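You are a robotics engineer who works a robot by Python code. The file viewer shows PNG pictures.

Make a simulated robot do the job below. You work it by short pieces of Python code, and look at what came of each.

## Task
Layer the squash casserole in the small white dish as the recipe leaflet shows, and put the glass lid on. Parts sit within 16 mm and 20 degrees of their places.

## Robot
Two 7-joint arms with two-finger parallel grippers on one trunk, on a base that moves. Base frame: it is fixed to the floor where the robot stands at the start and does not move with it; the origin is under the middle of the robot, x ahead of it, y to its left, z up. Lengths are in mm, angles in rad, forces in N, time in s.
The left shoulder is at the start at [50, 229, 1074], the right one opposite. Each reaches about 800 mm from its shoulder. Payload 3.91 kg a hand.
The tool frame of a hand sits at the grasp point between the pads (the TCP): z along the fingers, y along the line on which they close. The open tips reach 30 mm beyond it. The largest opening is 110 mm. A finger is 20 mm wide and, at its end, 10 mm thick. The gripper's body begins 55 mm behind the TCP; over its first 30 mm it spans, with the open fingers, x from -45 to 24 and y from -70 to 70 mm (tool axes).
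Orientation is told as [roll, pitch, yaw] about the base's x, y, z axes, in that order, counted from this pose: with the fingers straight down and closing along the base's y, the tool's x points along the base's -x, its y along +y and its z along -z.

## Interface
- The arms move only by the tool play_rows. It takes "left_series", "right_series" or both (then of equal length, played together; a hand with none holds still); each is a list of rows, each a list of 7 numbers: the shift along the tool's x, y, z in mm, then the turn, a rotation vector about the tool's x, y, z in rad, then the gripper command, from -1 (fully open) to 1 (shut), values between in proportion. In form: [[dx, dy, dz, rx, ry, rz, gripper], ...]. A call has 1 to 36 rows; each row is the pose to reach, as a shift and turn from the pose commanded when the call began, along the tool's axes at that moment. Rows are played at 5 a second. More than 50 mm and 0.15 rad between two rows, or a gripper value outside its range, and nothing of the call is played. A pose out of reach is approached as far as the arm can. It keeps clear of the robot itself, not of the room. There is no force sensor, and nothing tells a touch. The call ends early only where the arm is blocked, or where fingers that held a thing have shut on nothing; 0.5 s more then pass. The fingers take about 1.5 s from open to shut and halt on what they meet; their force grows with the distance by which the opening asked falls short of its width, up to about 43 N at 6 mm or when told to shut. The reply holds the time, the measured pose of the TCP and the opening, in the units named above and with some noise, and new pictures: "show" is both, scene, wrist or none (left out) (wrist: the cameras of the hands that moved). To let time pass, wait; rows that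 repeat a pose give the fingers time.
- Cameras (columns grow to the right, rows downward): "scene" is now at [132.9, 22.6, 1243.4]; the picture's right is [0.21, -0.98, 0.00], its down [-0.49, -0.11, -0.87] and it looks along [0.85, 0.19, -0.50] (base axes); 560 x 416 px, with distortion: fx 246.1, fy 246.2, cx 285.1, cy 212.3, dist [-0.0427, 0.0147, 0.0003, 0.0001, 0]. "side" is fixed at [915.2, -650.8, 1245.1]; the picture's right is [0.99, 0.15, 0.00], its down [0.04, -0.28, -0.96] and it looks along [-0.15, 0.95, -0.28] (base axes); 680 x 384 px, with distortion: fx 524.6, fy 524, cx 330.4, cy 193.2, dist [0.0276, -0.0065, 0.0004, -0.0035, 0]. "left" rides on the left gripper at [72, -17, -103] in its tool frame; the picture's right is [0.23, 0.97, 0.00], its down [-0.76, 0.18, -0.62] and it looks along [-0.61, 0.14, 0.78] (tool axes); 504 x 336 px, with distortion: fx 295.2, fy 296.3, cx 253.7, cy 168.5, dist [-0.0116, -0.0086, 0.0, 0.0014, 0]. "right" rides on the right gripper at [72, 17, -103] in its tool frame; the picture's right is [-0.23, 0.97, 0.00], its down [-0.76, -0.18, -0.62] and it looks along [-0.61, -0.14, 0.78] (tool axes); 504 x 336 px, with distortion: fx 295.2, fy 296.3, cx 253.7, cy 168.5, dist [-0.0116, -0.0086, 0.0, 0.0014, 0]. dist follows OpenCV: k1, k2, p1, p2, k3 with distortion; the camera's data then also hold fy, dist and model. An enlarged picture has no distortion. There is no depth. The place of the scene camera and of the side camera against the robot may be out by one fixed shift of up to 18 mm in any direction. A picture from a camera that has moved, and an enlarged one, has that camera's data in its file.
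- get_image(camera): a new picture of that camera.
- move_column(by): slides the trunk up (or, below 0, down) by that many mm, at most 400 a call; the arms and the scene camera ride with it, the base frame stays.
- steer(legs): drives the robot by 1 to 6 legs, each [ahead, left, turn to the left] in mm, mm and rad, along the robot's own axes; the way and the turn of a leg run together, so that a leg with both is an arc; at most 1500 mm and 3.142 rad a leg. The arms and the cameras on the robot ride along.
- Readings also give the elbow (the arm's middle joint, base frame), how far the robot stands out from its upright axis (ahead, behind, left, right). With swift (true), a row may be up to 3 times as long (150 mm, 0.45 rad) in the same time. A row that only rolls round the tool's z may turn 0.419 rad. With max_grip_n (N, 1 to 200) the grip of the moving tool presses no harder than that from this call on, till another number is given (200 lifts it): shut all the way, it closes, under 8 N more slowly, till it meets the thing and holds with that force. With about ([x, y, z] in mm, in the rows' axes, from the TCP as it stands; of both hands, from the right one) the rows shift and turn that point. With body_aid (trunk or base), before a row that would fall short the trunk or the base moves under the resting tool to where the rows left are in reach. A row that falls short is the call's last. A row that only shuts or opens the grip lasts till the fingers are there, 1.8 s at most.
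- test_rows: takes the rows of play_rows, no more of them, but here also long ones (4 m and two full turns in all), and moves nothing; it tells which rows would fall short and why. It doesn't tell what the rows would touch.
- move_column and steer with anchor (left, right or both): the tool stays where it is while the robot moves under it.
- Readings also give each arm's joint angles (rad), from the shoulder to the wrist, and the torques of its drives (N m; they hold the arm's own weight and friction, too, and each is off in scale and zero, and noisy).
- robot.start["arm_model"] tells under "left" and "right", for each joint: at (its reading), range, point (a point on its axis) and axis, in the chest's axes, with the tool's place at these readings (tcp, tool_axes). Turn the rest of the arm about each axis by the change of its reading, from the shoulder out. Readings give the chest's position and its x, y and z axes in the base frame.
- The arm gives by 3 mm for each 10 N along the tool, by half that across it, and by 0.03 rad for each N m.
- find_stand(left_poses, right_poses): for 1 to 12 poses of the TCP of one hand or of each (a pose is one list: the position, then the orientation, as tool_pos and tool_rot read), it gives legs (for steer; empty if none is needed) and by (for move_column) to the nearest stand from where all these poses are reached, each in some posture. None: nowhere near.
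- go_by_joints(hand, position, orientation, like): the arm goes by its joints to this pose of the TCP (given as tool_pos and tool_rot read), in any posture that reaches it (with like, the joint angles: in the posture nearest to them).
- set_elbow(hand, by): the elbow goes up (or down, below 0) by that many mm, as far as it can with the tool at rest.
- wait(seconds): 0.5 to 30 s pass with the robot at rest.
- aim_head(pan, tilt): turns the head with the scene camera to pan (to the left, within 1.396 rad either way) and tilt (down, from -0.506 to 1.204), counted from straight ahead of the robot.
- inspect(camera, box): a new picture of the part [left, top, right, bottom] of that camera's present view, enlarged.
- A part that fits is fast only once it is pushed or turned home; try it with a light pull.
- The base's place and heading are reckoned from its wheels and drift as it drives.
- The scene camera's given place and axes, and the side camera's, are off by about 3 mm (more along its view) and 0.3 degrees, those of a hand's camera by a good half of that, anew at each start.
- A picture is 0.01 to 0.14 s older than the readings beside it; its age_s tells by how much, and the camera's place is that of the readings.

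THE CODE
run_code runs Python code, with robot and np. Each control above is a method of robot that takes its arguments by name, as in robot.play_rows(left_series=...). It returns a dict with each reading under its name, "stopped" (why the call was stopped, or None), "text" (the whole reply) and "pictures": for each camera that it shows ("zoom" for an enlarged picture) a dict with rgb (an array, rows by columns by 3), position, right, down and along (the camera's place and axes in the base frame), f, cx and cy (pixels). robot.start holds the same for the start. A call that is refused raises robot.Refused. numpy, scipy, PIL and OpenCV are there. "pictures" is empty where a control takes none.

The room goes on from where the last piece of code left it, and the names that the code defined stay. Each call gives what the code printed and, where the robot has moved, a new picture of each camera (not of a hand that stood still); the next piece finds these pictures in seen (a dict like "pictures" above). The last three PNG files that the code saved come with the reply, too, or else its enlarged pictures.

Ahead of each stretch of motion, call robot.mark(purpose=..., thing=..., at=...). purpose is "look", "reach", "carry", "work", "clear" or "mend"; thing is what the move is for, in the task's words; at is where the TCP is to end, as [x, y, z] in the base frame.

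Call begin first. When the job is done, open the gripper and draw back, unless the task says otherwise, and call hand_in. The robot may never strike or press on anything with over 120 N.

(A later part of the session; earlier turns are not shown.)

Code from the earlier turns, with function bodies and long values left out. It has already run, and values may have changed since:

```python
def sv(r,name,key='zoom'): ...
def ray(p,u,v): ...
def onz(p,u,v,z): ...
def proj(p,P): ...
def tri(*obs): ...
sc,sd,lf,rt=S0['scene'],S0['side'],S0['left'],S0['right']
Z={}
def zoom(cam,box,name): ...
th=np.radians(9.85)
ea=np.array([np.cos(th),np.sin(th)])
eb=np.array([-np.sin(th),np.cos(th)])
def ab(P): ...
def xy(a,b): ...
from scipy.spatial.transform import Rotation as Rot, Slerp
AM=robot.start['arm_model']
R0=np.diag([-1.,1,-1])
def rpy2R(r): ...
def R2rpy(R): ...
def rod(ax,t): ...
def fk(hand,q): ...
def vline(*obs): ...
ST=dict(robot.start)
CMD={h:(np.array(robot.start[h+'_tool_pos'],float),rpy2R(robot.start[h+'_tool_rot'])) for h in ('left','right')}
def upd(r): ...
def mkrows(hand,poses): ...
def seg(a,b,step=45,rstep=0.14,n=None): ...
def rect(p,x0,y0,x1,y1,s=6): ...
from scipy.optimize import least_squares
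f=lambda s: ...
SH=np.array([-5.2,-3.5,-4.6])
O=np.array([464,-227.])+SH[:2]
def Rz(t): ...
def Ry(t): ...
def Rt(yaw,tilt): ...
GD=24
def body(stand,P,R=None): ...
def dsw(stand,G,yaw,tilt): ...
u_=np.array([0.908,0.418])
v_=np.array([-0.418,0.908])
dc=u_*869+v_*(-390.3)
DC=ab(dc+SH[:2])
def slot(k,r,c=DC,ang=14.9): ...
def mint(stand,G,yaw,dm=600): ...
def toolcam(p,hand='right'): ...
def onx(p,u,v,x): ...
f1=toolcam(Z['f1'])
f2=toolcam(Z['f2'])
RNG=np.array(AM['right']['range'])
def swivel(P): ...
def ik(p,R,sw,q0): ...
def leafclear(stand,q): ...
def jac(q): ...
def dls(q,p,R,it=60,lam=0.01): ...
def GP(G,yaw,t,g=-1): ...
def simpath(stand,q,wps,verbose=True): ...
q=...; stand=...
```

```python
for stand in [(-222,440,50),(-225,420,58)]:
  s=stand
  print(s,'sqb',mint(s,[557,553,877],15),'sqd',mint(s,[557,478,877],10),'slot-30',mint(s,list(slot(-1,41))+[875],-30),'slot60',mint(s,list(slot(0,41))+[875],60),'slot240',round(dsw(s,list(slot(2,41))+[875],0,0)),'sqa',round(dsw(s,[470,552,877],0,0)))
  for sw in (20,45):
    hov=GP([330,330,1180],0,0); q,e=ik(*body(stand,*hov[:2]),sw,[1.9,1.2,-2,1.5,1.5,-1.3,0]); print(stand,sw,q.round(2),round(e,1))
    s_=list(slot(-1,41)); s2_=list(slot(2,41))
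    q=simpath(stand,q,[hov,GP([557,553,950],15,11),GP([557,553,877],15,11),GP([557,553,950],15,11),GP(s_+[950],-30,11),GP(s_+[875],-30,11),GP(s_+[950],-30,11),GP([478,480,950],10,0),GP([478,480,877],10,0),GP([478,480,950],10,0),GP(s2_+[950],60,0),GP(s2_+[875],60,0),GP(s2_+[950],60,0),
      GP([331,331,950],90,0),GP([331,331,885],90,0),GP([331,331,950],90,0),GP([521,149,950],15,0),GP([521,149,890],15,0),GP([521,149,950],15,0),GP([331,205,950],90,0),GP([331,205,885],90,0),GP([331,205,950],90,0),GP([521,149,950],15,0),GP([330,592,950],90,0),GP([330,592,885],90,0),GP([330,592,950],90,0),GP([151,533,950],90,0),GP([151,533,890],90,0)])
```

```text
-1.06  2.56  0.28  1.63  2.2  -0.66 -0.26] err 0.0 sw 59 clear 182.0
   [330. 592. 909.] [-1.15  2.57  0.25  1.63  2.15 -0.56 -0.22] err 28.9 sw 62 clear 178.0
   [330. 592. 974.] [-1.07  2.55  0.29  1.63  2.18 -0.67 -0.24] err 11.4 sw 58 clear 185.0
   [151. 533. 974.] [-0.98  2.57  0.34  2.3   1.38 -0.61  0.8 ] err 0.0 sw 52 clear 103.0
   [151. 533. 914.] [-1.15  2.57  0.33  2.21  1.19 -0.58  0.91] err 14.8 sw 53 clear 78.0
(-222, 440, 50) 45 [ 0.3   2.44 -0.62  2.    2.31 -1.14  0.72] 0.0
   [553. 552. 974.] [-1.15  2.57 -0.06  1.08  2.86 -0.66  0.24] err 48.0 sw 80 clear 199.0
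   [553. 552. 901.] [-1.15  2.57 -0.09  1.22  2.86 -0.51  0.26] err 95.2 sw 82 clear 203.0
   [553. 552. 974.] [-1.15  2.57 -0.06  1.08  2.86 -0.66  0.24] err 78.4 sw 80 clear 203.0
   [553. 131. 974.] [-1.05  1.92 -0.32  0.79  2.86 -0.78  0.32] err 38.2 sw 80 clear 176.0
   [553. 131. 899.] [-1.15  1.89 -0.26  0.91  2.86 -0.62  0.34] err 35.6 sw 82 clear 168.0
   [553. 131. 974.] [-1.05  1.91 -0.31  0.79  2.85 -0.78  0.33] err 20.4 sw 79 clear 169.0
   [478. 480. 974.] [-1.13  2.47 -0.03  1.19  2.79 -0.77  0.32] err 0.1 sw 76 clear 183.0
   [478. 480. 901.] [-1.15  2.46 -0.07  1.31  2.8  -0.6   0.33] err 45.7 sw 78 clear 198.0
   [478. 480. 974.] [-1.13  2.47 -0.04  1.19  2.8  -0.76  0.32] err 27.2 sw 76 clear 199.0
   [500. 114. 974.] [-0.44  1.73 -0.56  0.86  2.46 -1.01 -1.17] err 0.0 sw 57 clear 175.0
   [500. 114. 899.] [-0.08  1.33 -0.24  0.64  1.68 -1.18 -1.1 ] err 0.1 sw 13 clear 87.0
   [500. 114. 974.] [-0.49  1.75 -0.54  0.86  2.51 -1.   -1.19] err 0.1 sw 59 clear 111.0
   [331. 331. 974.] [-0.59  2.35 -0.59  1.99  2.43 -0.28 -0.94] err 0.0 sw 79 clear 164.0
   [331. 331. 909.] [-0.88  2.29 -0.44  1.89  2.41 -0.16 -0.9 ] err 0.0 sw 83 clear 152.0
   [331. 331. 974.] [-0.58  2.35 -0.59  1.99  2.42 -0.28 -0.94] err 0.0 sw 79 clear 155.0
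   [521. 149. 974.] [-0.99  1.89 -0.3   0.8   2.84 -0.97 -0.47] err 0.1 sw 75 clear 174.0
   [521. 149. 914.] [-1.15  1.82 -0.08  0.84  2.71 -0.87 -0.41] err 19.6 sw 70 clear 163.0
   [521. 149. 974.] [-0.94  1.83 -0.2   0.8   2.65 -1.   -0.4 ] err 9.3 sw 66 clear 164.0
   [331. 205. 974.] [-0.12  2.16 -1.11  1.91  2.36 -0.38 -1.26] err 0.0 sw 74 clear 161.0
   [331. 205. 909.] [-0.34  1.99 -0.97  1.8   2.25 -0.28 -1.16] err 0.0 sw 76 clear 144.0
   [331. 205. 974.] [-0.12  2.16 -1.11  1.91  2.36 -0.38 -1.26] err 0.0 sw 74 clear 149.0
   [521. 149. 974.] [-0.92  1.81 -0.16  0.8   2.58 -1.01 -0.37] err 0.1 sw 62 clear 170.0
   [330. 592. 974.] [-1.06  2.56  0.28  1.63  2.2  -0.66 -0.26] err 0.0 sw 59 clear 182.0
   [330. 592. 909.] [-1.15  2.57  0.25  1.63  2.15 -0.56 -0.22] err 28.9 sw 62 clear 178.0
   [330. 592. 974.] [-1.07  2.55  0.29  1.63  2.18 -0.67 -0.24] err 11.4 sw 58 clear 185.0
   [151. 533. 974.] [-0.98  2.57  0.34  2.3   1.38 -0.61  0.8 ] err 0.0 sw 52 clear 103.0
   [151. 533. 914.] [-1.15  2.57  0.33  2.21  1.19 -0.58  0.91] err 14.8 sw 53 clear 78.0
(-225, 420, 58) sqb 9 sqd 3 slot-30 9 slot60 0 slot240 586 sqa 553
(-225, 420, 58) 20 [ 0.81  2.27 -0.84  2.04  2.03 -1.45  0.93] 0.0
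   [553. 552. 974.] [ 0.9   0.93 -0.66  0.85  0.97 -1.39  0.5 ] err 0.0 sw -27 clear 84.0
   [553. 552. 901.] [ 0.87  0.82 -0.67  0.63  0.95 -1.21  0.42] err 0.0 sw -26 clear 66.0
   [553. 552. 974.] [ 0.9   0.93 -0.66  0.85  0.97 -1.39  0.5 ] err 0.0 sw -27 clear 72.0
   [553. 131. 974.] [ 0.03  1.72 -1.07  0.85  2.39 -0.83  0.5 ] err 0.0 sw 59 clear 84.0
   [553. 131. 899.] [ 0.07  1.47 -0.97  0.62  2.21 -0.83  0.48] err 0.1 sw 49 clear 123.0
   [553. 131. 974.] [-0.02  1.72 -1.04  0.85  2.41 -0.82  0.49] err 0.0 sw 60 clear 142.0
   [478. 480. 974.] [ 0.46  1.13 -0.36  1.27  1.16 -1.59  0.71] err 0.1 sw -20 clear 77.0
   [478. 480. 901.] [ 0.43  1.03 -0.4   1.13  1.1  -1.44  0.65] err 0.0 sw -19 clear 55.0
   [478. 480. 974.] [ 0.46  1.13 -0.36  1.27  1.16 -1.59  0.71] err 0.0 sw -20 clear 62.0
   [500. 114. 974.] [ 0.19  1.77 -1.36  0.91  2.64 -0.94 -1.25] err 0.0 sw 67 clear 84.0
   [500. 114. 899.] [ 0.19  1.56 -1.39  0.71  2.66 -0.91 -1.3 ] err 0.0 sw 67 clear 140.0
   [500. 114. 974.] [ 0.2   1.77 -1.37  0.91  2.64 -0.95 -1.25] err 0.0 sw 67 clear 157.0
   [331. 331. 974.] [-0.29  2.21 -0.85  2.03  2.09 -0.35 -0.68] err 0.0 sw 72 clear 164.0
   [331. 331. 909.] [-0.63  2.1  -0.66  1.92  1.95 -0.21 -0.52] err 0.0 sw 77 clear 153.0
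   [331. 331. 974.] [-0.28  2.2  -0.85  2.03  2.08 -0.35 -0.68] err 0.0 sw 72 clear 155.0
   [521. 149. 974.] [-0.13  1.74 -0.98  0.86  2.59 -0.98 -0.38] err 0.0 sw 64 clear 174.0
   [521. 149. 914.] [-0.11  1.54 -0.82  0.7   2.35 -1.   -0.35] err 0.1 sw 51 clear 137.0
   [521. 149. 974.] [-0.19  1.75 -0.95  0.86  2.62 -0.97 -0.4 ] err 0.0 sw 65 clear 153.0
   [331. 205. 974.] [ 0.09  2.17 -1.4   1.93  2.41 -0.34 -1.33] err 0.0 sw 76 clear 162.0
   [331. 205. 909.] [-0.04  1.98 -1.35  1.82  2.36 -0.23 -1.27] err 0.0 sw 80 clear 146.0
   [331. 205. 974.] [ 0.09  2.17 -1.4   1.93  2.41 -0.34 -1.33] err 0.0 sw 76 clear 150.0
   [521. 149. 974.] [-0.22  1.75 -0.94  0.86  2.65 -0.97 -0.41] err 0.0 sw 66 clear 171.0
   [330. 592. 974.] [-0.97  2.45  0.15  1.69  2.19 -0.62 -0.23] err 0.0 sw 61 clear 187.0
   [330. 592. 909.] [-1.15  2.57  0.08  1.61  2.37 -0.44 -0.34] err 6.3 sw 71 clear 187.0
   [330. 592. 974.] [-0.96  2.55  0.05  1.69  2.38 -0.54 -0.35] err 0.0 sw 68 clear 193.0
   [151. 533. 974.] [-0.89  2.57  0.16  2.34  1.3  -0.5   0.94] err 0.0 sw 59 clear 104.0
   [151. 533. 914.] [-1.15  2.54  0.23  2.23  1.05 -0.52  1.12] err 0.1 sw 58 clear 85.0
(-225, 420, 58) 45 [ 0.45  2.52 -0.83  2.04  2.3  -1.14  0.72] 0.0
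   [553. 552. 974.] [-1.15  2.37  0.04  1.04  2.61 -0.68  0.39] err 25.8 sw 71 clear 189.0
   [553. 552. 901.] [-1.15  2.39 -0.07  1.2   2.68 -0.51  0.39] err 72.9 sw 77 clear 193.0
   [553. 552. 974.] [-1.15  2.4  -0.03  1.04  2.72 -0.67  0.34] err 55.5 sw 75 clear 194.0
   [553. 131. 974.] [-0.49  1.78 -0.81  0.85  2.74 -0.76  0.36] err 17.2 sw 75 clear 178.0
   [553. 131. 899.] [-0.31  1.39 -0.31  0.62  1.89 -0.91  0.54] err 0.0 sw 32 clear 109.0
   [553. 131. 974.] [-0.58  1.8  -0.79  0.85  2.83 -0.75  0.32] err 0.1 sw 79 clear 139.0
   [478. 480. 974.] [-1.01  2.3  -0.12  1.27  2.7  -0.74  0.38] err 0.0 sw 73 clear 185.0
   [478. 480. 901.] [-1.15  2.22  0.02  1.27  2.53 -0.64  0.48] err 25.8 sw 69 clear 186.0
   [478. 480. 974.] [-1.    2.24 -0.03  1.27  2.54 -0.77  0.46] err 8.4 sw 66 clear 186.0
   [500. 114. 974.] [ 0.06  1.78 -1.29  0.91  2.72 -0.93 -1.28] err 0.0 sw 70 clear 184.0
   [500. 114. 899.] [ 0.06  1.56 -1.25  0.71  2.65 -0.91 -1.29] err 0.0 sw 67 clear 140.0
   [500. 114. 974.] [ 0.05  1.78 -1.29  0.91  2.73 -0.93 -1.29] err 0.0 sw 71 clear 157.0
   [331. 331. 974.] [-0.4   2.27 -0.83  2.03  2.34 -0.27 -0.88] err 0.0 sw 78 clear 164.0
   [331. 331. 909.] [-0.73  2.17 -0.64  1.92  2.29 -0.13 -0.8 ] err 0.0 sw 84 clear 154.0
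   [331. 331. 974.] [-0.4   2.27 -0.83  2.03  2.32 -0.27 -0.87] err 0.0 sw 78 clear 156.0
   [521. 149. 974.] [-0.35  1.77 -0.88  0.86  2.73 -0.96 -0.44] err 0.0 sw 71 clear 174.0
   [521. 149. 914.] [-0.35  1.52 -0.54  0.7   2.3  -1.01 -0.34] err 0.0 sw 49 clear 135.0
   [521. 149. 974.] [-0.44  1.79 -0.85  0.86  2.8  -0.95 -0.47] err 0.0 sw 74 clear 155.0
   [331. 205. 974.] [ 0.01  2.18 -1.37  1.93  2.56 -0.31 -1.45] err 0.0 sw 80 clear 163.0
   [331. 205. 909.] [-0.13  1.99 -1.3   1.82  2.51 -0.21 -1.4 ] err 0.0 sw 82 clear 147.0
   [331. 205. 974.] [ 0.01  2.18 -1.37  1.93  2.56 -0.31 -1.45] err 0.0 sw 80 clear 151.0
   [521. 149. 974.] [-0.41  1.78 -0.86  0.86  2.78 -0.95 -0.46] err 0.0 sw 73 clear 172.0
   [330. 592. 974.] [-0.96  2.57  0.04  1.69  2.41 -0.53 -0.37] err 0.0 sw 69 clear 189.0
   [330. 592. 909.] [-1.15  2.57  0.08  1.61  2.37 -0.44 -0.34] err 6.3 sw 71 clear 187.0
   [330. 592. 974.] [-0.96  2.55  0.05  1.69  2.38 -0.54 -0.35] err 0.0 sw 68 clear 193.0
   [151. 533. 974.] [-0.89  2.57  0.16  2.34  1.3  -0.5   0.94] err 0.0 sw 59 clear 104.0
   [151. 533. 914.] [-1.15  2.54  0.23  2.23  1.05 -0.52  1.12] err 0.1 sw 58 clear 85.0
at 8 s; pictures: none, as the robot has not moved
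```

```python
def simpath2(stand,q,wps):
    out=[]
    for w0,w1 in zip(wps[:-1],wps[1:]):
        mc=999; me=0; mq=0
        for p,R,g in seg(w0,w1,step=30,rstep=.1):
            qn,e=dls(q,*body(stand,p,R),it=15); mq=max(mq,abs(qn-q).max()); q=qn; mc=min(mc,leafclear(stand,q)[0]); me=max(me,e)
        out.append((mc,me,mq,q.copy()))
    return out
def pp(A,ya,B,yb,t,zA,zB,zh=950):
    A=list(A);B=list(B)
    return [GP(A+[zh],ya,t),GP(A+[zA],ya,t),GP(A+[zh],ya,t),GP(B+[zh],yb,t),GP(B+[zB],yb,t),GP(B+[zh],yb,t)]
def job(t):
    w=pp([557,553],15,slot(-1,41),-30,t,877,875)+pp([557,478],10,slot(0,41),60,t,877,875)+pp([470,552],10,slot(1,41),-30,0,877,875)+pp([478,480],10,slot(2,41),60,0,877,875)
    w+=pp([331,331],90,DC,60,0,885,888)+pp([331,205],90,DC,105,0,885,892)
    w+=pp([327,409],90,slot(-1,38),15,8,885,897)+pp([330,592],90,slot(0,38),15,0,885,897)
    return w
for stand in [(-215,470,40),(-222,440,50),(-225,420,58),(-235,350,75),(-235,300,88)]:
  for sw in (20,40,55):
    w=job(11); q,e=ik(*body(stand,*w[0][:2]),sw,[1.5,0.6,-2.2,0.8,2.0,-1.0,0.3])
    o=simpath2(stand,q,w)
    print(stand,sw,q.round(2),round(e,1),'minclear',min(x[0] for x in o),'err',round(max(x[1] for x in o),1),'dq',round(max(x[2] for x in o),2))
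    print('    ',[(int(x[0]),round(float(x[3][0]),1),round(float(x[3][1]),1)) for x in o[0::3]])
```

```text
(-215, 470, 40) 20 [ 1.44  0.55 -1.89  0.51  1.78 -1.11  0.39] 0.0 minclear 36.0 err 223.9 dq 0.28
     [(81, 1.3, 0.4), (76, 1.0, 1.0), (73, 1.2, 0.4), (76, 1.0, 1.0), (66, 1.2, 0.3), (68, 1.0, 0.9), (66, 1.2, 0.4), (68, 1.0, 1.0), (40, 1.0, 0.6), (75, 1.1, 1.0), (38, 0.8, 0.9), (76, 1.1, 1.0), (36, 1.1, 0.5), (89, 1.2, 1.1), (157, 1.7, 0.6), (91, 1.2, 0.9)]
(-215, 470, 40) 40 [ 1.52  0.51 -2.27  0.51  2.14 -1.03  0.36] 0.0 minclear 36.0 err 223.9 dq 0.28
     [(84, 1.3, 0.4), (74, 1.0, 1.0), (70, 1.2, 0.4), (74, 1.0, 1.0), (63, 1.2, 0.3), (65, 1.0, 0.9), (64, 1.2, 0.4), (67, 1.0, 1.0), (39, 1.0, 0.6), (75, 1.1, 1.0), (38, 0.8, 0.9), (76, 1.1, 1.0), (36, 1.1, 0.5), (89, 1.2, 1.1), (157, 1.7, 0.6), (91, 1.2, 0.9)]
(-215, 470, 40) 55 [ 1.57  0.47 -2.52  0.51  2.39 -0.98  0.31] 0.0 minclear 36.0 err 225.4 dq 0.28
     [(86, 1.3, 0.4), (73, 1.0, 1.0), (69, 1.2, 0.4), (72, 1.0, 1.0), (40, 1.1, 0.4), (64, 1.0, 0.9), (45, 1.1, 0.5), (66, 1.0, 1.0), (39, 1.0, 0.6), (75, 1.1, 1.0), (38, 0.8, 0.9), (76, 1.1, 1.0), (36, 1.1, 0.5), (89, 1.2, 1.1), (157, 1.7, 0.6), (91, 1.2, 0.9)]
(-222, 440, 50) 20 [ 1.45  0.82 -1.88  0.72  1.72 -1.08  0.52] 0.0 minclear 55.0 err 0.1 dq 0.38
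     [(99, 1.3, 0.7), (118, 1.1, 1.3), (120, 1.3, 0.9), (118, 1.1, 1.3), (126, 1.4, 0.8), (144, 1.5, 1.5), (136, 1.5, 1.0), (133, 1.3, 1.4), (112, 1.7, 1.7), (134, 1.4, 1.3), (55, 1.9, 2.1), (137, 1.4, 1.3), (125, 1.9, 1.5), (124, 1.2, 1.3), (160, 1.7, 0.8), (131, 1.4, 1.3)]
(-222, 440, 50) 40 [ 1.6   0.76 -2.31  0.72  2.08 -0.97  0.47] 0.0 minclear 49.0 err 0.1 dq 0.38
     [(108, 1.3, 0.6), (123, 1.2, 1.3), (132, 1.5, 0.9), (122, 1.2, 1.3), (141, 1.5, 0.8), (127, 1.7, 1.5), (143, 1.5, 1.0), (134, 1.4, 1.4), (110, 1.8, 1.7), (134, 1.4, 1.3), (49, 1.9, 2.1), (138, 1.4, 1.3), (125, 1.9, 1.5), (124, 1.2, 1.3), (160, 1.7, 0.8), (131, 1.4, 1.3)]
(-222, 440, 50) 55 [ 1.65  0.72 -2.52  0.72  2.27 -0.91  0.43] 0.0 minclear 49.0 err 0.1 dq 0.38
     [(111, 1.4, 0.6), (123, 1.2, 1.3), (132, 1.5, 0.9), (122, 1.2, 1.3), (141, 1.5, 0.8), (127, 1.7, 1.5), (143, 1.5, 1.0), (134, 1.4, 1.4), (110, 1.8, 1.7), (134, 1.4, 1.3), (49, 1.9, 2.1), (138, 1.4, 1.3), (125, 1.9, 1.5), (124, 1.2, 1.3), (160, 1.7, 0.8), (131, 1.4, 1.3)]
(-225, 420, 58) 20 [ 1.45  1.03 -1.87  0.85  1.69 -1.07  0.58] 0.0 minclear 112.0 err 0.1 dq 0.6
     [(113, 1.3, 0.9), (134, 1.2, 1.4), (129, 1.3, 1.1), (131, 0.9, 1.5), (112, 1.2, 1.0), (153, 1.1, 1.7), (122, 1.1, 1.2), (141, 1.2, 1.6), (131, 1.1, 1.8), (140, 1.1, 1.5), (113, 1.2, 2.1), (142, 1.2, 1.5), (131, 1.3, 1.7), (135, 1.1, 1.5), (126, 1.3, 1.1), (137, 1.1, 1.5)]
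(-225, 420, 58) 40 [ 1.67  0.96 -2.38  0.85  2.03 -0.93  0.53] 0.0 minclear 1.0 err 183.6 dq 0.4
     [(126, 1.4, 0.9), (49, 3.0, 2.0), (9, 3.0, 2.4), (47, 3.0, 2.1), (34, 3.0, 2.5), (1, 2.8, 2.2), (23, 3.0, 2.4), (36, 2.8, 2.1), (13, 2.5, 2.4), (52, 2.9, 2.0), (1, 2.3, 2.6), (60, 2.8, 2.0), (24, 2.8, 2.6), (54, 3.0, 2.0), (167, 1.8, 1.0), (141, 1.5, 1.4)]
(-225, 420, 58) 55 [ 1.72  0.92 -2.52  0.85  2.15 -0.89  0.5 ] 0.0 minclear 1.0 err 183.6 dq 0.4
     [(129, 1.4, 0.8), (49, 3.0, 2.0), (9, 3.0, 2.4), (47, 3.0, 2.1), (34, 3.0, 2.5), (1, 2.8, 2.2), (23, 3.0, 2.4), (36, 2.8, 2.1), (13, 2.5, 2.4), (52, 2.9, 2.0), (1, 2.3, 2.6), (60, 2.8, 2.0), (24, 2.8, 2.6), (54, 3.0, 2.0), (167, 1.8, 1.0), (141, 1.5, 1.4)]
(-235, 350, 75) 20 [ 1.33  1.33 -1.74  0.87  1.68 -1.07  0.6 ] 0.0 minclear 102.0 err 1.1 dq 0.44
     [(118, 1.1, 1.2), (111, 2.0, 2.0), (137, 1.3, 1.4), (102, 2.1, 2.0), (133, 1.2, 1.3), (138, 1.6, 2.0), (143, 1.2, 1.5), (113, 1.9, 2.1), (137, 1.2, 2.1), (127, 1.8, 2.0), (118, 1.3, 2.3), (128, 1.8, 2.0), (142, 1.1, 1.9), (123, 1.9, 1.9), (131, 1.0, 1.4), (151, 1.2, 1.7)]
(-235, 350, 75) 40 [ 1.78  1.25 -2.49  0.87  2.02 -0.92  0.55] 0.0 minclear 48.0 err 0.1 dq 0.22
     [(132, 1.4, 1.1), (72, 2.3, 2.1), (147, 1.6, 1.3), (70, 2.3, 2.1), (151, 1.6, 1.2), (48, 2.2, 2.3), (150, 1.8, 1.4), (69, 2.1, 2.2), (70, 1.9, 2.3), (84, 2.2, 2.1), (83, 1.6, 2.5), (110, 2.0, 2.0), (130, 1.5, 2.0), (104, 2.0, 2.0), (142, 1.4, 1.4), (124, 1.9, 1.9)]
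(-235, 350, 75) 55 [ 1.79  1.25 -2.52  0.87  2.04 -0.92  0.55] 0.0 minclear 48.0 err 0.1 dq 0.22
     [(133, 1.4, 1.1), (72, 2.3, 2.1), (147, 1.6, 1.3), (70, 2.3, 2.1), (151, 1.6, 1.2), (48, 2.2, 2.3), (150, 1.8, 1.4), (69, 2.1, 2.2), (70, 1.9, 2.3), (84, 2.2, 2.1), (83, 1.6, 2.5), (110, 2.0, 2.0), (130, 1.5, 2.0), (104, 2.0, 2.0), (142, 1.4, 1.4), (124, 1.9, 1.9)]
(-235, 300, 88) 20 [ 0.16  1.51 -0.57  0.85  1.69 -1.07  0.58] 0.0 minclear 100.0 err 0.1 dq 0.3
     [(100, 0.3, 1.3), (117, 1.8, 2.1), (144, 1.1, 1.5), (102, 1.9, 2.2), (141, 1.0, 1.5), (152, 1.5, 2.2), (155, 1.0, 1.7), (116, 1.8, 2.3), (147, 1.0, 2.2), (127, 1.7, 2.2), (132, 1.2, 2.4), (125, 1.7, 2.2), (148, 0.9, 2.0), (122, 1.8, 2.1), (149, 0.7, 1.6), (133, 1.7, 2.0)]
(-235, 300, 88) 40 [ 1.91  1.51 -2.52  0.85  1.9  -0.98  0.56] 0.0 minclear 74.0 err 0.1 dq 0.37
     [(134, 1.4, 1.3), (74, 2.1, 2.3), (130, 1.6, 1.5), (81, 2.1, 2.3), (146, 1.5, 1.5), (93, 1.9, 2.4), (142, 1.8, 1.7), (83, 1.9, 2.4), (109, 1.6, 2.4), (99, 1.9, 2.3), (132, 1.2, 2.4), (125, 1.7, 2.2), (148, 0.9, 2.0), (122, 1.8, 2.1), (149, 0.7, 1.6), (133, 1.7, 2.0)]
(-235, 300, 88) 55 [ 1.91  1.51 -2.52  0.85  1.9  -0.98  0.56] 0.0 minclear 74.0 err 0.1 dq 0.37
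     [(134, 1.4, 1.3), (74, 2.1, 2.3), (130, 1.6, 1.5), (81, 2.1, 2.3), (146, 1.5, 1.5), (93, 1.9, 2.4), (142, 1.8, 1.7), (83, 1.9, 2.4), (109, 1.6, 2.4), (99, 1.9, 2.3), (132, 1.2, 2.4), (125, 1.7, 2.2), (148, 0.9, 2.0), (122, 1.8, 2.1), (149, 0.7, 1.6), (133, 1.7, 2.0)]
at 8 s; pictures: none, as the robot has not moved
```

```python
stand=(-225,420,54)
hov=GP([430,420,1180],5,0)
ph,Rh=body(stand,*hov[:2])
best=None
for sw in (10,20,30,40):
    q,e=ik(ph,Rh,sw,[2.0,1.0,-2.3,1.3,1.7,-1.6,0.5])
    o=simpath2(stand,q,[hov]+job(12))
    print(sw,q.round(2),round(e,1),[(int(x[0]),round(float(x[3][0]),1)) for x in o[1::3]])
print(ph,R2rpy(Rh))
```

```text
10 [ 2.72  1.4  -2.52  1.55  1.72 -1.77  0.93] 0.0 [(117, 1.4), (134, 1.3), (133, 1.4), (130, 1.2), (131, 1.4), (137, 1.7), (141, 1.5), (136, 1.4), (118, 1.5), (139, 1.4), (74, 1.7), (142, 1.5), (127, 1.8), (134, 1.3), (151, 1.6), (137, 1.4)]
20 [ 2.72  1.4  -2.52  1.55  1.72 -1.77  0.93] 0.0 [(117, 1.4), (134, 1.3), (133, 1.4), (130, 1.2), (131, 1.4), (137, 1.7), (141, 1.5), (136, 1.4), (118, 1.5), (139, 1.4), (74, 1.7), (142, 1.5), (127, 1.8), (134, 1.3), (151, 1.6), (137, 1.4)]
30 [ 2.72  1.4  -2.52  1.55  1.72 -1.77  0.93] 0.0 [(117, 1.4), (134, 1.3), (133, 1.4), (130, 1.2), (131, 1.4), (137, 1.7), (141, 1.5), (136, 1.4), (118, 1.5), (139, 1.4), (74, 1.7), (142, 1.5), (127, 1.8), (134, 1.3), (151, 1.6), (137, 1.4)]
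40 [ 2.72  1.4  -2.52  1.55  1.72 -1.77  0.93] 0.0 [(117, 1.4), (134, 1.3), (133, 1.4), (130, 1.2), (131, 1.4), (137, 1.7), (141, 1.5), (136, 1.4), (118, 1.5), (139, 1.4), (74, 1.7), (142, 1.5), (127, 1.8), (134, 1.3), (151, 1.6), (137, 1.4)]
[ 384.99934025 -529.90613132  -78.        ] [ 0.          0.         -0.85521133]
at 8 s; pictures: none, as the robot has not moved
```

```python
hov=GP([440,470,1170],12,0); ph,Rh=body(stand,*hov[:2])
q,e=ik(ph,Rh,8,[2.3,1.1,-2.3,1.3,1.7,-1.6,0.5]); o=simpath2(stand,q,[hov]+job(12)[:12])
print(q.round(2),e,[(int(x[0]),round(float(x[3][0]),1)) for x in o[1::3]])
P=ph+[1.7,0.2,1282]
robot.mark(purpose='reach',thing='squash slice',at=[913,411,901])
r=robot.go_by_joints(hand='right',position=[float(x) for x in P],orientation=[float(x) for x in R2rpy(Rh)],like=[float(x) for x in q]); upd(r); print(r['text'])
```

```text
[ 2.46  1.25 -2.4   1.45  1.82 -1.64  0.83] 3.751483112006841e-13 [(115, 1.4), (134, 1.3), (133, 1.4), (130, 1.2)]
t: 14.6
left_tool_pos: [259.3, 123.8, 1440.0]
left_tool_rot: [0.0, 0.0, -0.001]
left_grip_width: 110.1
left_joint angles: [-0.304, 2.56, 1.262, 1.765, -0.476, 1.82, -1.984]
left_joint torques: [5.13, 1.5, 2.62, -4.56, 0.04, -0.04, -0.01]
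left_elbow: [136.4, 381.5, 1539.2]
right_tool_pos: [432.6, -508.5, 1194.8]
right_tool_rot: [0.004, -0.002, -0.731]
right_grip_width: 110.1
right_joint angles: [2.361, 1.271, -2.26, 1.443, 1.772, -1.669, 0.838]
right_joint torques: [9.33, -8.88, 5.7, -0.82, 0.1, -0.14, -0.01]
right_elbow: [134.3, -521.7, 1350.5]
trunk travel left (down, up): [-503.0, 0.0]
robot x, y, heading: [1.7, 0.2, 0.002]
stands out: [488.0, 295.0, 450.0, 580.0]
chest position: [0.6, -0.1, 1281.9]
chest axes: [[1.0, 0.0, 0.0], [0.0, 1.0, 0.0], [0.0, 0.0, 1.0]]
head pan, tilt: [0.351, 0.949]
at 15 s; pictures: scene, right, side
```

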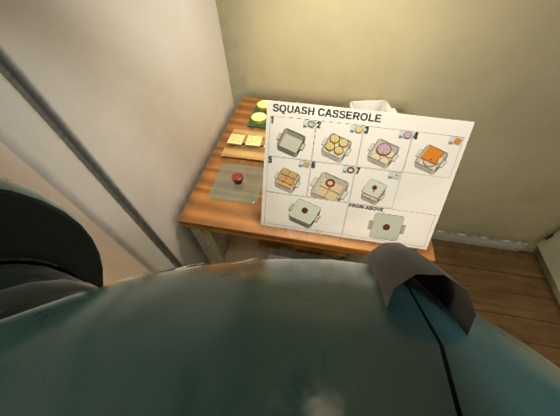

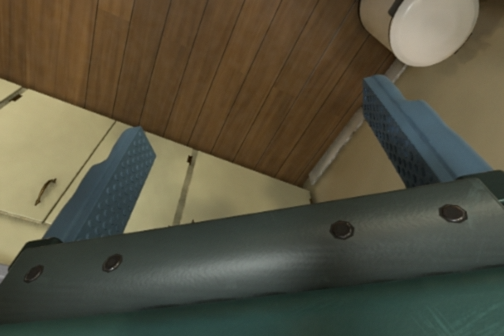

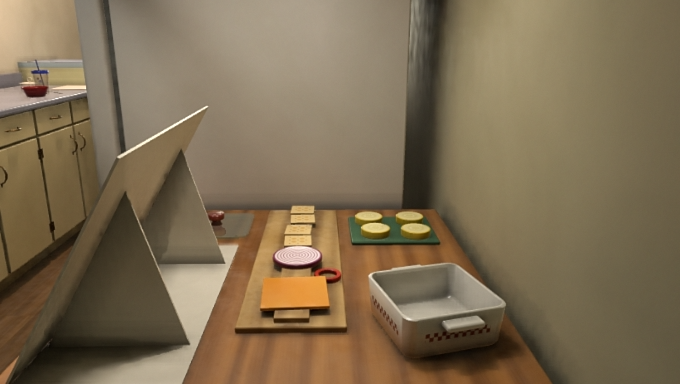

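```python
def leg_to(x,y,h):
    x0,y0,h0=ST['robot x, y, heading']; t=h-h0; d=(Rz(-h0)@[x-x0,y-y0,0])[:2]
    if abs(t)<1e-4: return [float(d[0]),float(d[1]),0.0]
    M=np.array([[np.sin(t),-(1-np.cos(t))],[1-np.cos(t),np.sin(t)]])/t; d=np.linalg.solve(M,d)
    return [float(d[0]),float(d[1]),float(t)]
lg=leg_to(*xy(-355,310),np.radians(54)+th); print(lg)
r=robot.steer(legs=[lg]); upd(r); print(r['text'])
```

```text
[56.3347410331705, -17.788773667898084, 1.1123927273983794]
t: 17.9
left_tool_pos: [58.6, 301.1, 1439.8]
left_tool_rot: [0.0, 0.001, 1.106]
left_grip_width: 110.1
left_joint angles: [-0.304, 2.56, 1.262, 1.765, -0.476, 1.82, -1.984]
left_joint torques: [5.03, 1.39, 2.5, -4.77, 0.05, -0.06, 0.0]
left_elbow: [-224.7, 304.5, 1538.3]
right_tool_pos: [702.5, 172.3, 1195.0]
right_tool_rot: [0.0, -0.003, 0.376]
right_grip_width: 110.1
right_joint angles: [2.36, 1.269, -2.26, 1.443, 1.772, -1.67, 0.836]
right_joint torques: [9.63, -7.93, 5.55, -0.4, 0.1, -0.13, 0.03]
right_elbow: [578.2, -103.5, 1348.4]
trunk travel left (down, up): [-503.0, 0.0]
robot x, y, heading: [51.9, 15.8, 1.108]
stands out: [488.0, 295.0, 450.0, 579.0]
chest position: [53.1, 12.7, 1283.2]
chest axes: [[0.4491, 0.8935, 0.0], [-0.8935, 0.4491, -0.0003], [-0.0003, 0.0001, 1.0]]
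head pan, tilt: [0.351, 0.949]
at 18 s; pictures: scene, right, left, side
```

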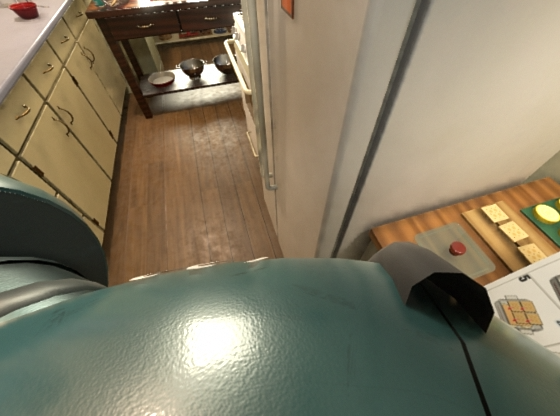

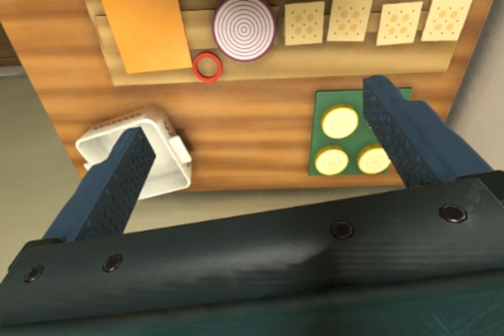

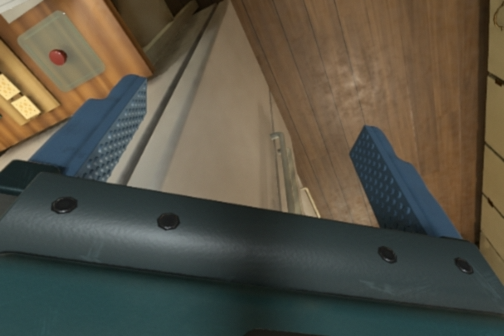

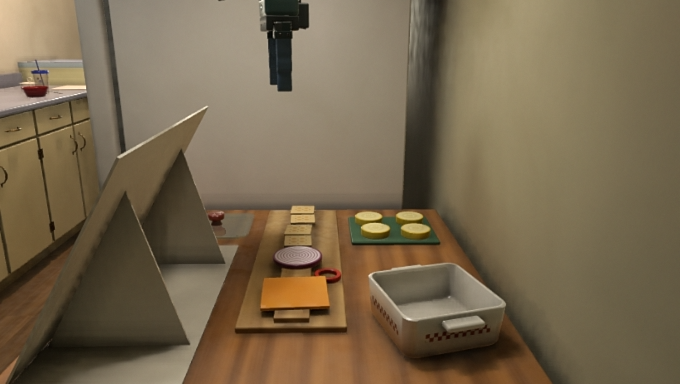

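```python
W1=seen['right']; LF3=seen['left']; SC3=seen['scene']; ST1=dict(ST)
print('fridge corner',ab(vline((SC3,316,257),(LF3,152,190))),ab(vline((SC3,372,0),(LF3,152,190),(sd,86,100))), 'gap',ab(vline((SC3,332,257),(LF3,127,183))))
print('table FL',ab(onz(SC3,371,230,865.5)+SH),ab(onz(LF3,153,75,861)))
zoom('side',[230,0,340,100],'hand1')
zoom('right',[275,0,485,185],'w1a')
zoom('right',[60,0,290,205],'w1b')
```

```text
fridge corner [-146.  679.] [-139.  688.] gap [-81. 691.]
table FL [-13. 666.] [ -9. 669.]
at 18 s; pictures: hand1.png, w1a.png, w1b.png
```

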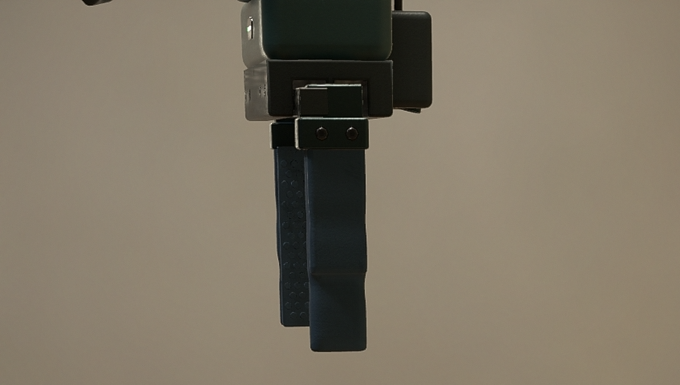

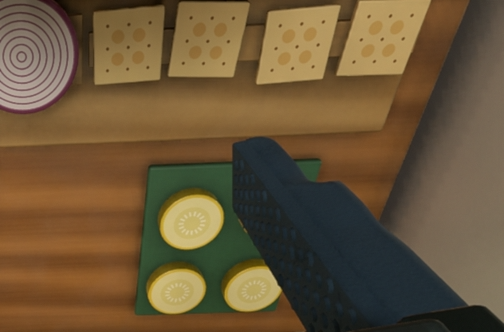

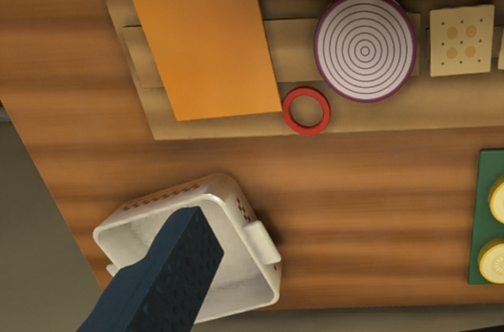

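```python
wa,wb=Z['w1a'],Z['w1b']
for n,p,u,v,z in [('sqc',wa,192,221,882),('sqd',wa,177,290,882),('sqb',wa,254,288,882),('c1',wa,129,45,884),('c2',wa,208,41,884),('c3',wa,298,46,884),('c4',wa,383,39,884),('on',wb,365,51,888),('ring',wb,306,112,877),('ch',wb,177,121,884),('ch',wb,281,112,884),('back',wb,400,306,861)]:
    print(n,ab(onz(p,u,v,z)))
print(ab(np.array([813.1,-4.8])+SH[:2]),ab(np.array([790.8,89.3])+SH[:2]))
P=np.array(ST['right_tool_pos']); R=rpy2R(ST['right_tool_rot'])
print(proj(Z['hand1'],[P+R@np.array(x)-SH for x in [(10,-55,30),(-10,-62,30),(10,55,30),(10,62,30),(0,-69,0)]]).round(0),Z['hand1']['f'])
def cur(h): return (np.array(ST[h+'_tool_pos'],float),rpy2R(ST[h+'_tool_rot']))
CMD['left']=cur('left')
x0,y0,h0=ST['robot x, y, heading']
tl_=(Rz(h0)@np.array([150,330,1400.])+[x0,y0,0],Rz(h0+0.4)@R0,-1)
rows=mkrows('left',seg(CMD['left']+(-1,),tl_)); print(robot.test_rows(left_series=rows)['text'])
robot.mark(purpose='clear',thing='idle left hand away from the fridge',at=[float(x) for x in tl_[0]])
r=robot.play_rows(left_series=rows); upd(r); print(r['text'])
```

```text
sqc [476. 490.]
sqd [555. 487.]
sqb [554. 563.]
c1 [327. 420.]
c2 [326. 477.]
c3 [331. 543.]
c4 [328. 604.]
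on [332. 342.]
ring [384. 286.]
ch [387. 171.]
ch [381. 265.]
back [637. 371.]
[382. 159.] [376. 256.]
[[321. 351.]
 [375. 351.]
 [288. 327.]
 [286. 326.]
 [350. 273.]] 2023.6
every row is in reach
t: 19.7
left_tool_pos: [-175.9, 298.8, 1399.5]
left_tool_rot: [-0.003, 0.0, 1.505]
left_grip_width: 110.1
left_joint angles: [0.768, 2.295, 0.148, 2.093, -0.492, 2.011, -2.21]
left_joint torques: [-1.52, 5.29, 2.63, -4.48, -0.01, -0.01, -0.06]
left_elbow: [-392.5, 147.2, 1446.2]
right_tool_pos: [702.7, 172.1, 1194.6]
right_tool_rot: [0.002, -0.001, 0.376]
right_grip_width: 110.1
right_joint angles: [2.36, 1.269, -2.26, 1.442, 1.773, -1.67, 0.836]
right_joint torques: [9.65, -8.71, 5.59, -0.38, 0.04, -0.23, 0.09]
right_elbow: [577.4, -99.9, 1348.3]
left joints allow a turn about the tool's z of: [0.698, -5.411]
trunk travel left (down, up): [-503.0, 0.0]
robot x, y, heading: [51.9, 15.8, 1.108]
stands out: [488.0, 295.0, 533.0, 580.0]
chest position: [53.3, 12.6, 1282.9]
chest axes: [[0.4488, 0.8936, 0.0001], [-0.8936, 0.4488, -0.0001], [-0.0001, -0.0001, 1.0]]
head pan, tilt: [0.351, 0.949]
at 20 s; pictures: scene, left, side
```

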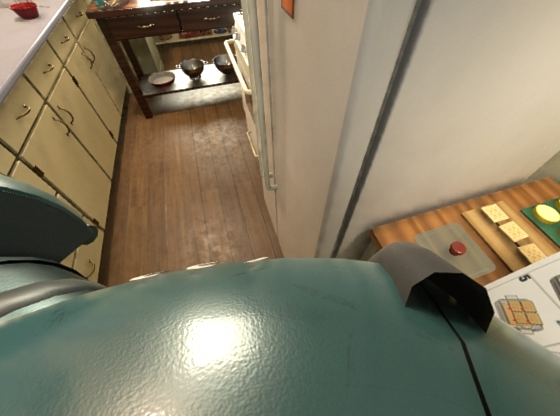

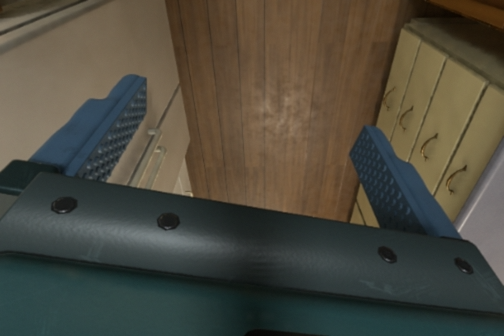

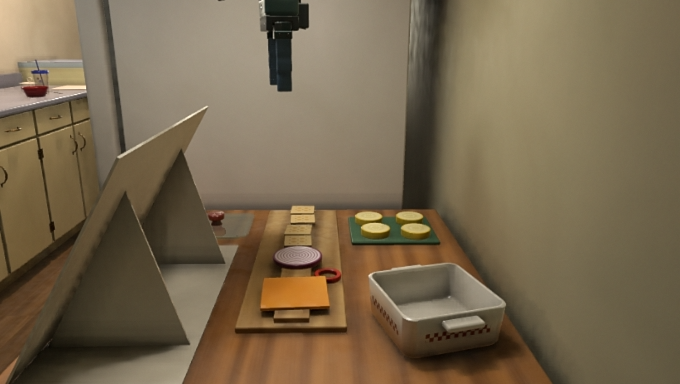

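```python
robot.mark(purpose='reach',thing='squash slice',at=[910,420,901])
lg=leg_to(*xy(-232,425),ST['robot x, y, heading'][2]); print(lg)
r=robot.steer(legs=[lg]); upd(r); print(r['text']); print(ab(ST['chest position']))
```

```text
[165.9352247928927, -35.24033427607498, 0.0]
t: 25.5
left_tool_pos: [-104.0, 388.1, 1400.4]
left_tool_rot: [0.003, 0.0, 1.505]
left_grip_width: 110.1
left_joint angles: [0.761, 2.297, 0.154, 2.091, -0.496, 2.011, -2.21]
left_joint torques: [-1.13, 4.77, 2.17, -4.32, 0.04, -0.06, -0.02]
left_elbow: [-320.8, 237.1, 1446.2]
right_tool_pos: [772.4, 261.0, 1193.2]
right_tool_rot: [0.001, -0.001, 0.375]
right_grip_width: 110.1
right_joint angles: [2.36, 1.269, -2.26, 1.442, 1.773, -1.67, 0.836]
right_joint torques: [9.2, -8.5, 5.51, -0.53, 0.09, -0.13, 0.04]
right_elbow: [652.7, -12.2, 1349.8]
trunk travel left (down, up): [-503.0, 0.0]
robot x, y, heading: [125.2, 99.6, 1.101]
stands out: [488.0, 295.0, 533.0, 580.0]
chest position: [124.3, 102.0, 1281.8]
chest axes: [[0.4495, 0.8933, 0.0], [-0.8933, 0.4495, 0.0], [0.0, 0.0, 1.0]]
head pan, tilt: [0.351, 0.949]
stopped in leg 1: the robot was blocked (the scanner: something stands in the base's way); the commanded pose is now the measured one
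[-273.  385.]
at 26 s; pictures: scene, right, left, side
```

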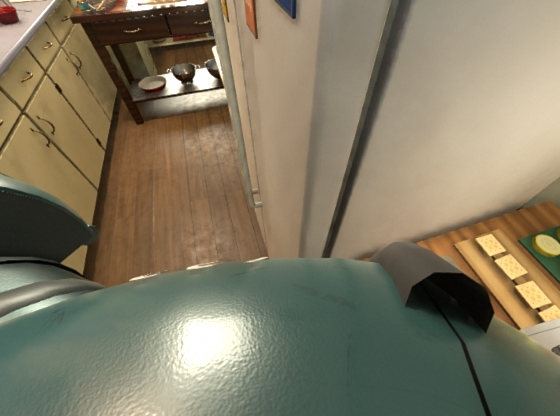

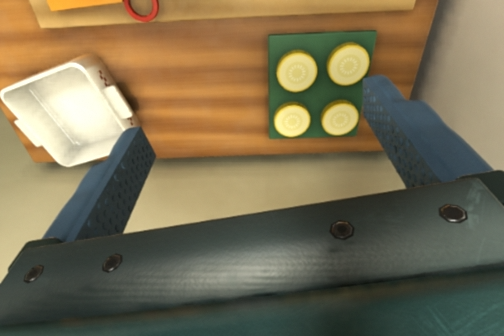

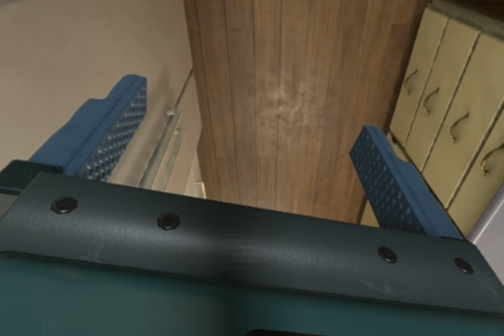

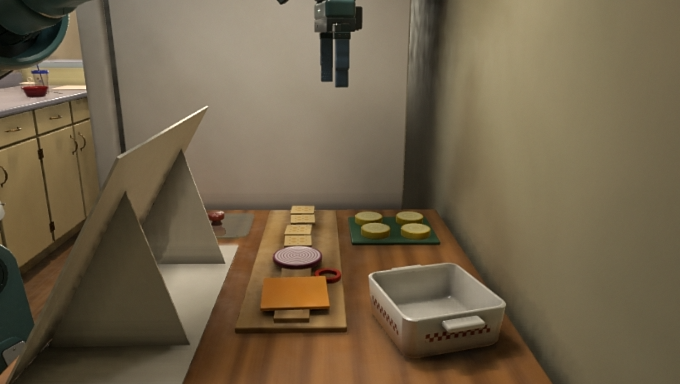

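```python
W2=seen['right']; ST2=dict(ST); SD2=seen['side']
def onb(p,u,v,b,sh=SH):
    o,d=ray(p,u,v); o=o+sh; t=(b-(o[:2]-O)@eb)/(d[:2]@eb); P=o+t*d; return np.r_[ab(P),P[2].round(0)]
for b in (200,250,300,350): print(b,onb(SD2,32,320,b),onb(SD2,20,260,b),onb(SD2,4,212,b))
zoom('right',[255,20,395,150],'w2a')
zoom('right',[0,40,160,180],'w2b')
zoom('side',[0,0,260,384],'hip')
```

```text
200 [-49. 200. 846.] [-51. 200. 940.] [ -60.  200. 1011.]
250 [-79. 250. 818.] [-81. 250. 919.] [-91. 250. 995.]
300 [-109.  300.  789.] [-111.  300.  897.] [-122.  300.  978.]
350 [-139.  350.  761.] [-142.  350.  875.] [-154.  350.  962.]
at 26 s; pictures: w2a.png, w2b.png, hip.png
```

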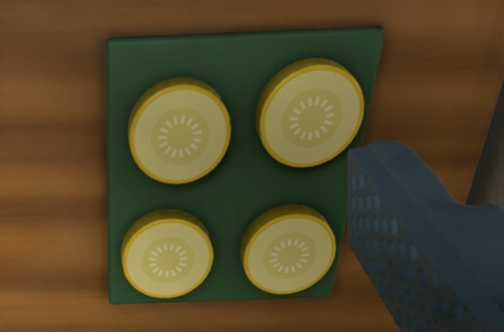

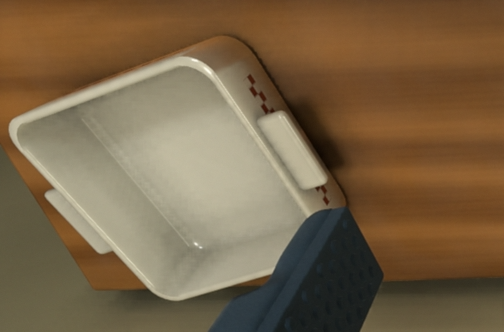

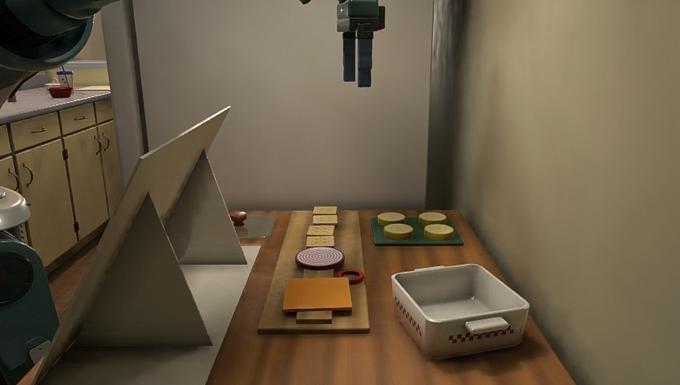

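```python
def ab(P): d=np.array(P[:2])-O; return np.array([d@ea,d@eb]).round(1)
w2a,w2b=Z['w2a'],Z['w2b']
for n,u,v in [('sqc',180,135),('sqa',311,118),('sqd',167.5,259.5),('sqb',290,255)]: print(n,ab(onz(w2a,u,v,882)))
print('diam',np.linalg.norm(onz(w2a,128,135,882)-onz(w2a,231,133,882)),np.linalg.norm(onz(w2a,121,260,882)-onz(w2a,214,257,882)))
print('mat',[ab(onz(w2a,u,v,867.5)) for u,v in [(107,40),(383,28),(109,304),(329,296)]])
print('tri',tri((w2a,180,135),(wa,192,221)),tri((w2a,167.5,259.5),(wa,177,290)),tri((w2a,107,40),(wa,149,166)))
print('rim',[ab(onz(w2b,u,v,915.5)) for u,v in [(22,114),(172,57),(213,72),(305,212),(185,299),(270,276),(11,137),(150,288)]])
for P in ([900,60,1000],[930,60,1000],[950,60,1000],[970,60,1000],[990,60,1000],[1010,60,1000],[930,200,1000],[950,200,1000],[970,200,1000]):
    r=robot.find_stand(right_poses=[P+[0,0,0.17]])
    if r['legs']:
        x0,y0,h0=ST['robot x, y, heading']; lg=r['legs']; d=Rz(h0)@[lg[0][0],lg[0][1],0]
        print(ab(P),r['text'].replace('\n',' '),ab([x0+d[0],y0+d[1]]),np.degrees(h0+sum(l[2] for l in lg)-th).round())
    else: print(ab(P),r['text'].replace('\n',' '))
```

```text
sqc [476.4 491.1]
sqa [468.9 562.9]
sqd [555.8 488.4]
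sqb [554.7 564.7]
diam 57.67533317619537 58.15355698716986
mat [array([428.9, 450.5]), array([426.9, 597.6]), array([597.3, 452.5]), array([595.1, 600.5])]
tri (array([846.4, 335.7, 876.7]), [0.4, 0.4]) (array([927. , 347.3, 874.6]), [0.2, 0.2]) (array([806.8, 286.9, 859.9]), [0.8, 0.8])
rim [array([471.6,  87.9]), array([441.6, 188.5]), array([450.4, 207.8]), array([541.3, 231.5]), array([609. , 125.7]), array([590.9, 192.1]), array([485.5,  73.4]), array([598.7, 105.5])]
[484.4 210.7] legs: [] by: -100.0
[513.9 205.6] legs: [] by: -100.0
[533.7 202.2] legs: None by: None
[553.4 198.8] legs: None by: None
[573.1 195.3] legs: None by: None
[592.8 191.9] legs: None by: None
[537.9 343.5] legs: None by: None
[557.6 340.1] legs: None by: None
[577.3 336.7] legs: None by: None
at 26 s; pictures: scene, side
```

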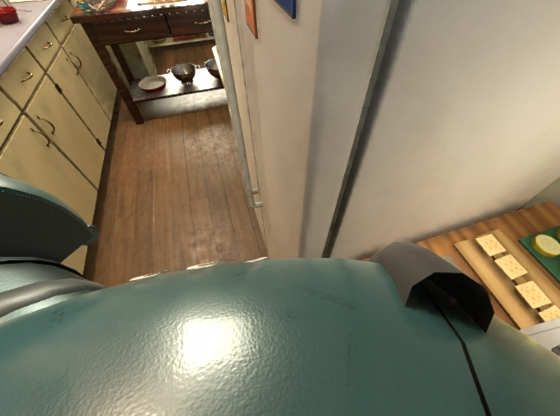

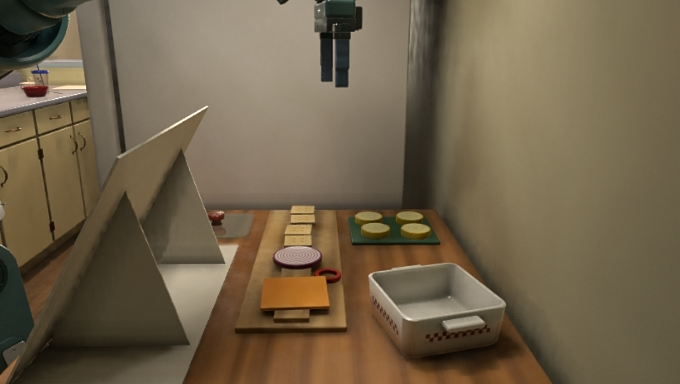

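```python
robot.mark(purpose='reach',thing='squash slice',at=[910,420,901])
lg=leg_to(*xy(-228,340),ST['robot x, y, heading'][2]); print(lg)
r=robot.steer(legs=[lg]); upd(r); print(r['text']); print(ab(ST['chest position']))
```

```text
[-7.42346942392162, -60.73837023102978, 0.0]
t: 27.6
left_tool_pos: [-103.2, 387.8, 1399.8]
left_tool_rot: [0.003, 0.0, 1.505]
left_grip_width: 110.1
left_joint angles: [0.761, 2.297, 0.154, 2.091, -0.496, 2.011, -2.21]
left_joint torques: [-1.0, 4.87, 2.32, -4.47, 0.03, -0.08, 0.0]
left_elbow: [-322.0, 236.9, 1447.0]
right_tool_pos: [773.6, 259.5, 1193.4]
right_tool_rot: [0.001, -0.001, 0.375]
right_grip_width: 110.1
right_joint angles: [2.36, 1.269, -2.26, 1.442, 1.773, -1.67, 0.836]
right_joint torques: [9.1, -8.42, 5.51, -0.55, 0.1, -0.15, 0.06]
right_elbow: [652.1, -14.0, 1347.6]
trunk travel left (down, up): [-503.0, 0.0]
robot x, y, heading: [125.7, 99.8, 1.109]
stands out: [488.0, 295.0, 533.0, 580.0]
chest position: [124.4, 101.2, 1283.6]
chest axes: [[0.4495, 0.8933, 0.0], [-0.8933, 0.4495, 0.0], [0.0, 0.0, 1.0]]
head pan, tilt: [0.351, 0.949]
stopped in leg 1: the robot was blocked (the scanner: something stands in the base's way); the commanded pose is now the measured one
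[-272.7  384. ]
at 28 s; pictures: scene, side
```

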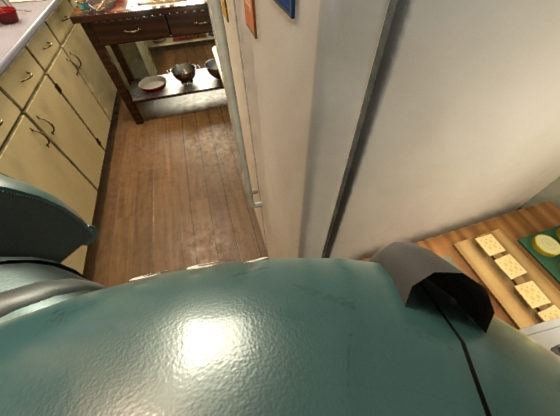

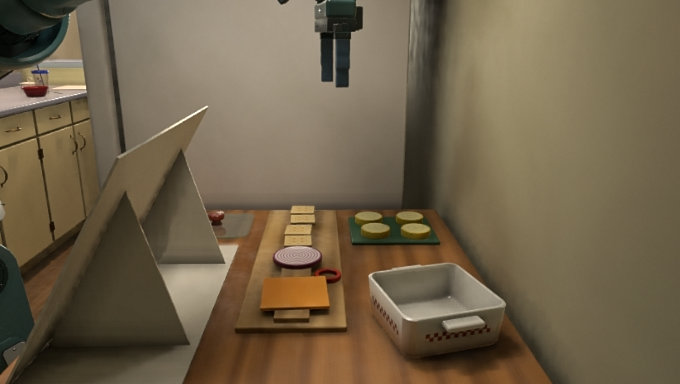

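```python
CMD['right']=cur('right')
def W(w):
    p,R,g=w; return (np.r_[xy(p[0],p[1]),p[2]],Rz(th)@R,g)
def getstand():
    c=ST['chest position']; ax=ST['chest axes'][0]; a,b=ab(c); return (a,b,np.degrees(np.arctan2(ax[1],ax[0])-th))
stand=getstand(); print(stand)
for a in (480,490,500,505,510,515,520,525,530):
    G=[a,300,877]
    rows=mkrows('right',seg(CMD['right']+(-1,),W(GP([450,300,950],0,0)))+seg(W(GP([450,300,950],0,0)),W(GP(G,0,0))))
    print(a,round(dsw(stand,G,0,0),1),robot.test_rows(right_series=rows)['text'])
```

```text
(np.float64(-272.7), np.float64(384.0), np.float64(53.438897556939985))
480 572.0 every row is in reach
490 581.4 every row is in reach
500 590.8 every row is in reach
505 595.6 every row is in reach
510 600.3 every row is in reach
515 605.0 every row is in reach
520 609.8 every row is in reach
525 614.5 every row is in reach
530 619.3 right hand would fall short: row 9 (row 9: the arm is stretched; short by 8.0 mm and 0.0 rad; the last pose is in reach with the trunk moved by -50.0 mm; with body_aid the robot looks for a place from which the rows are in reach)
at 28 s; pictures: scene, side
```

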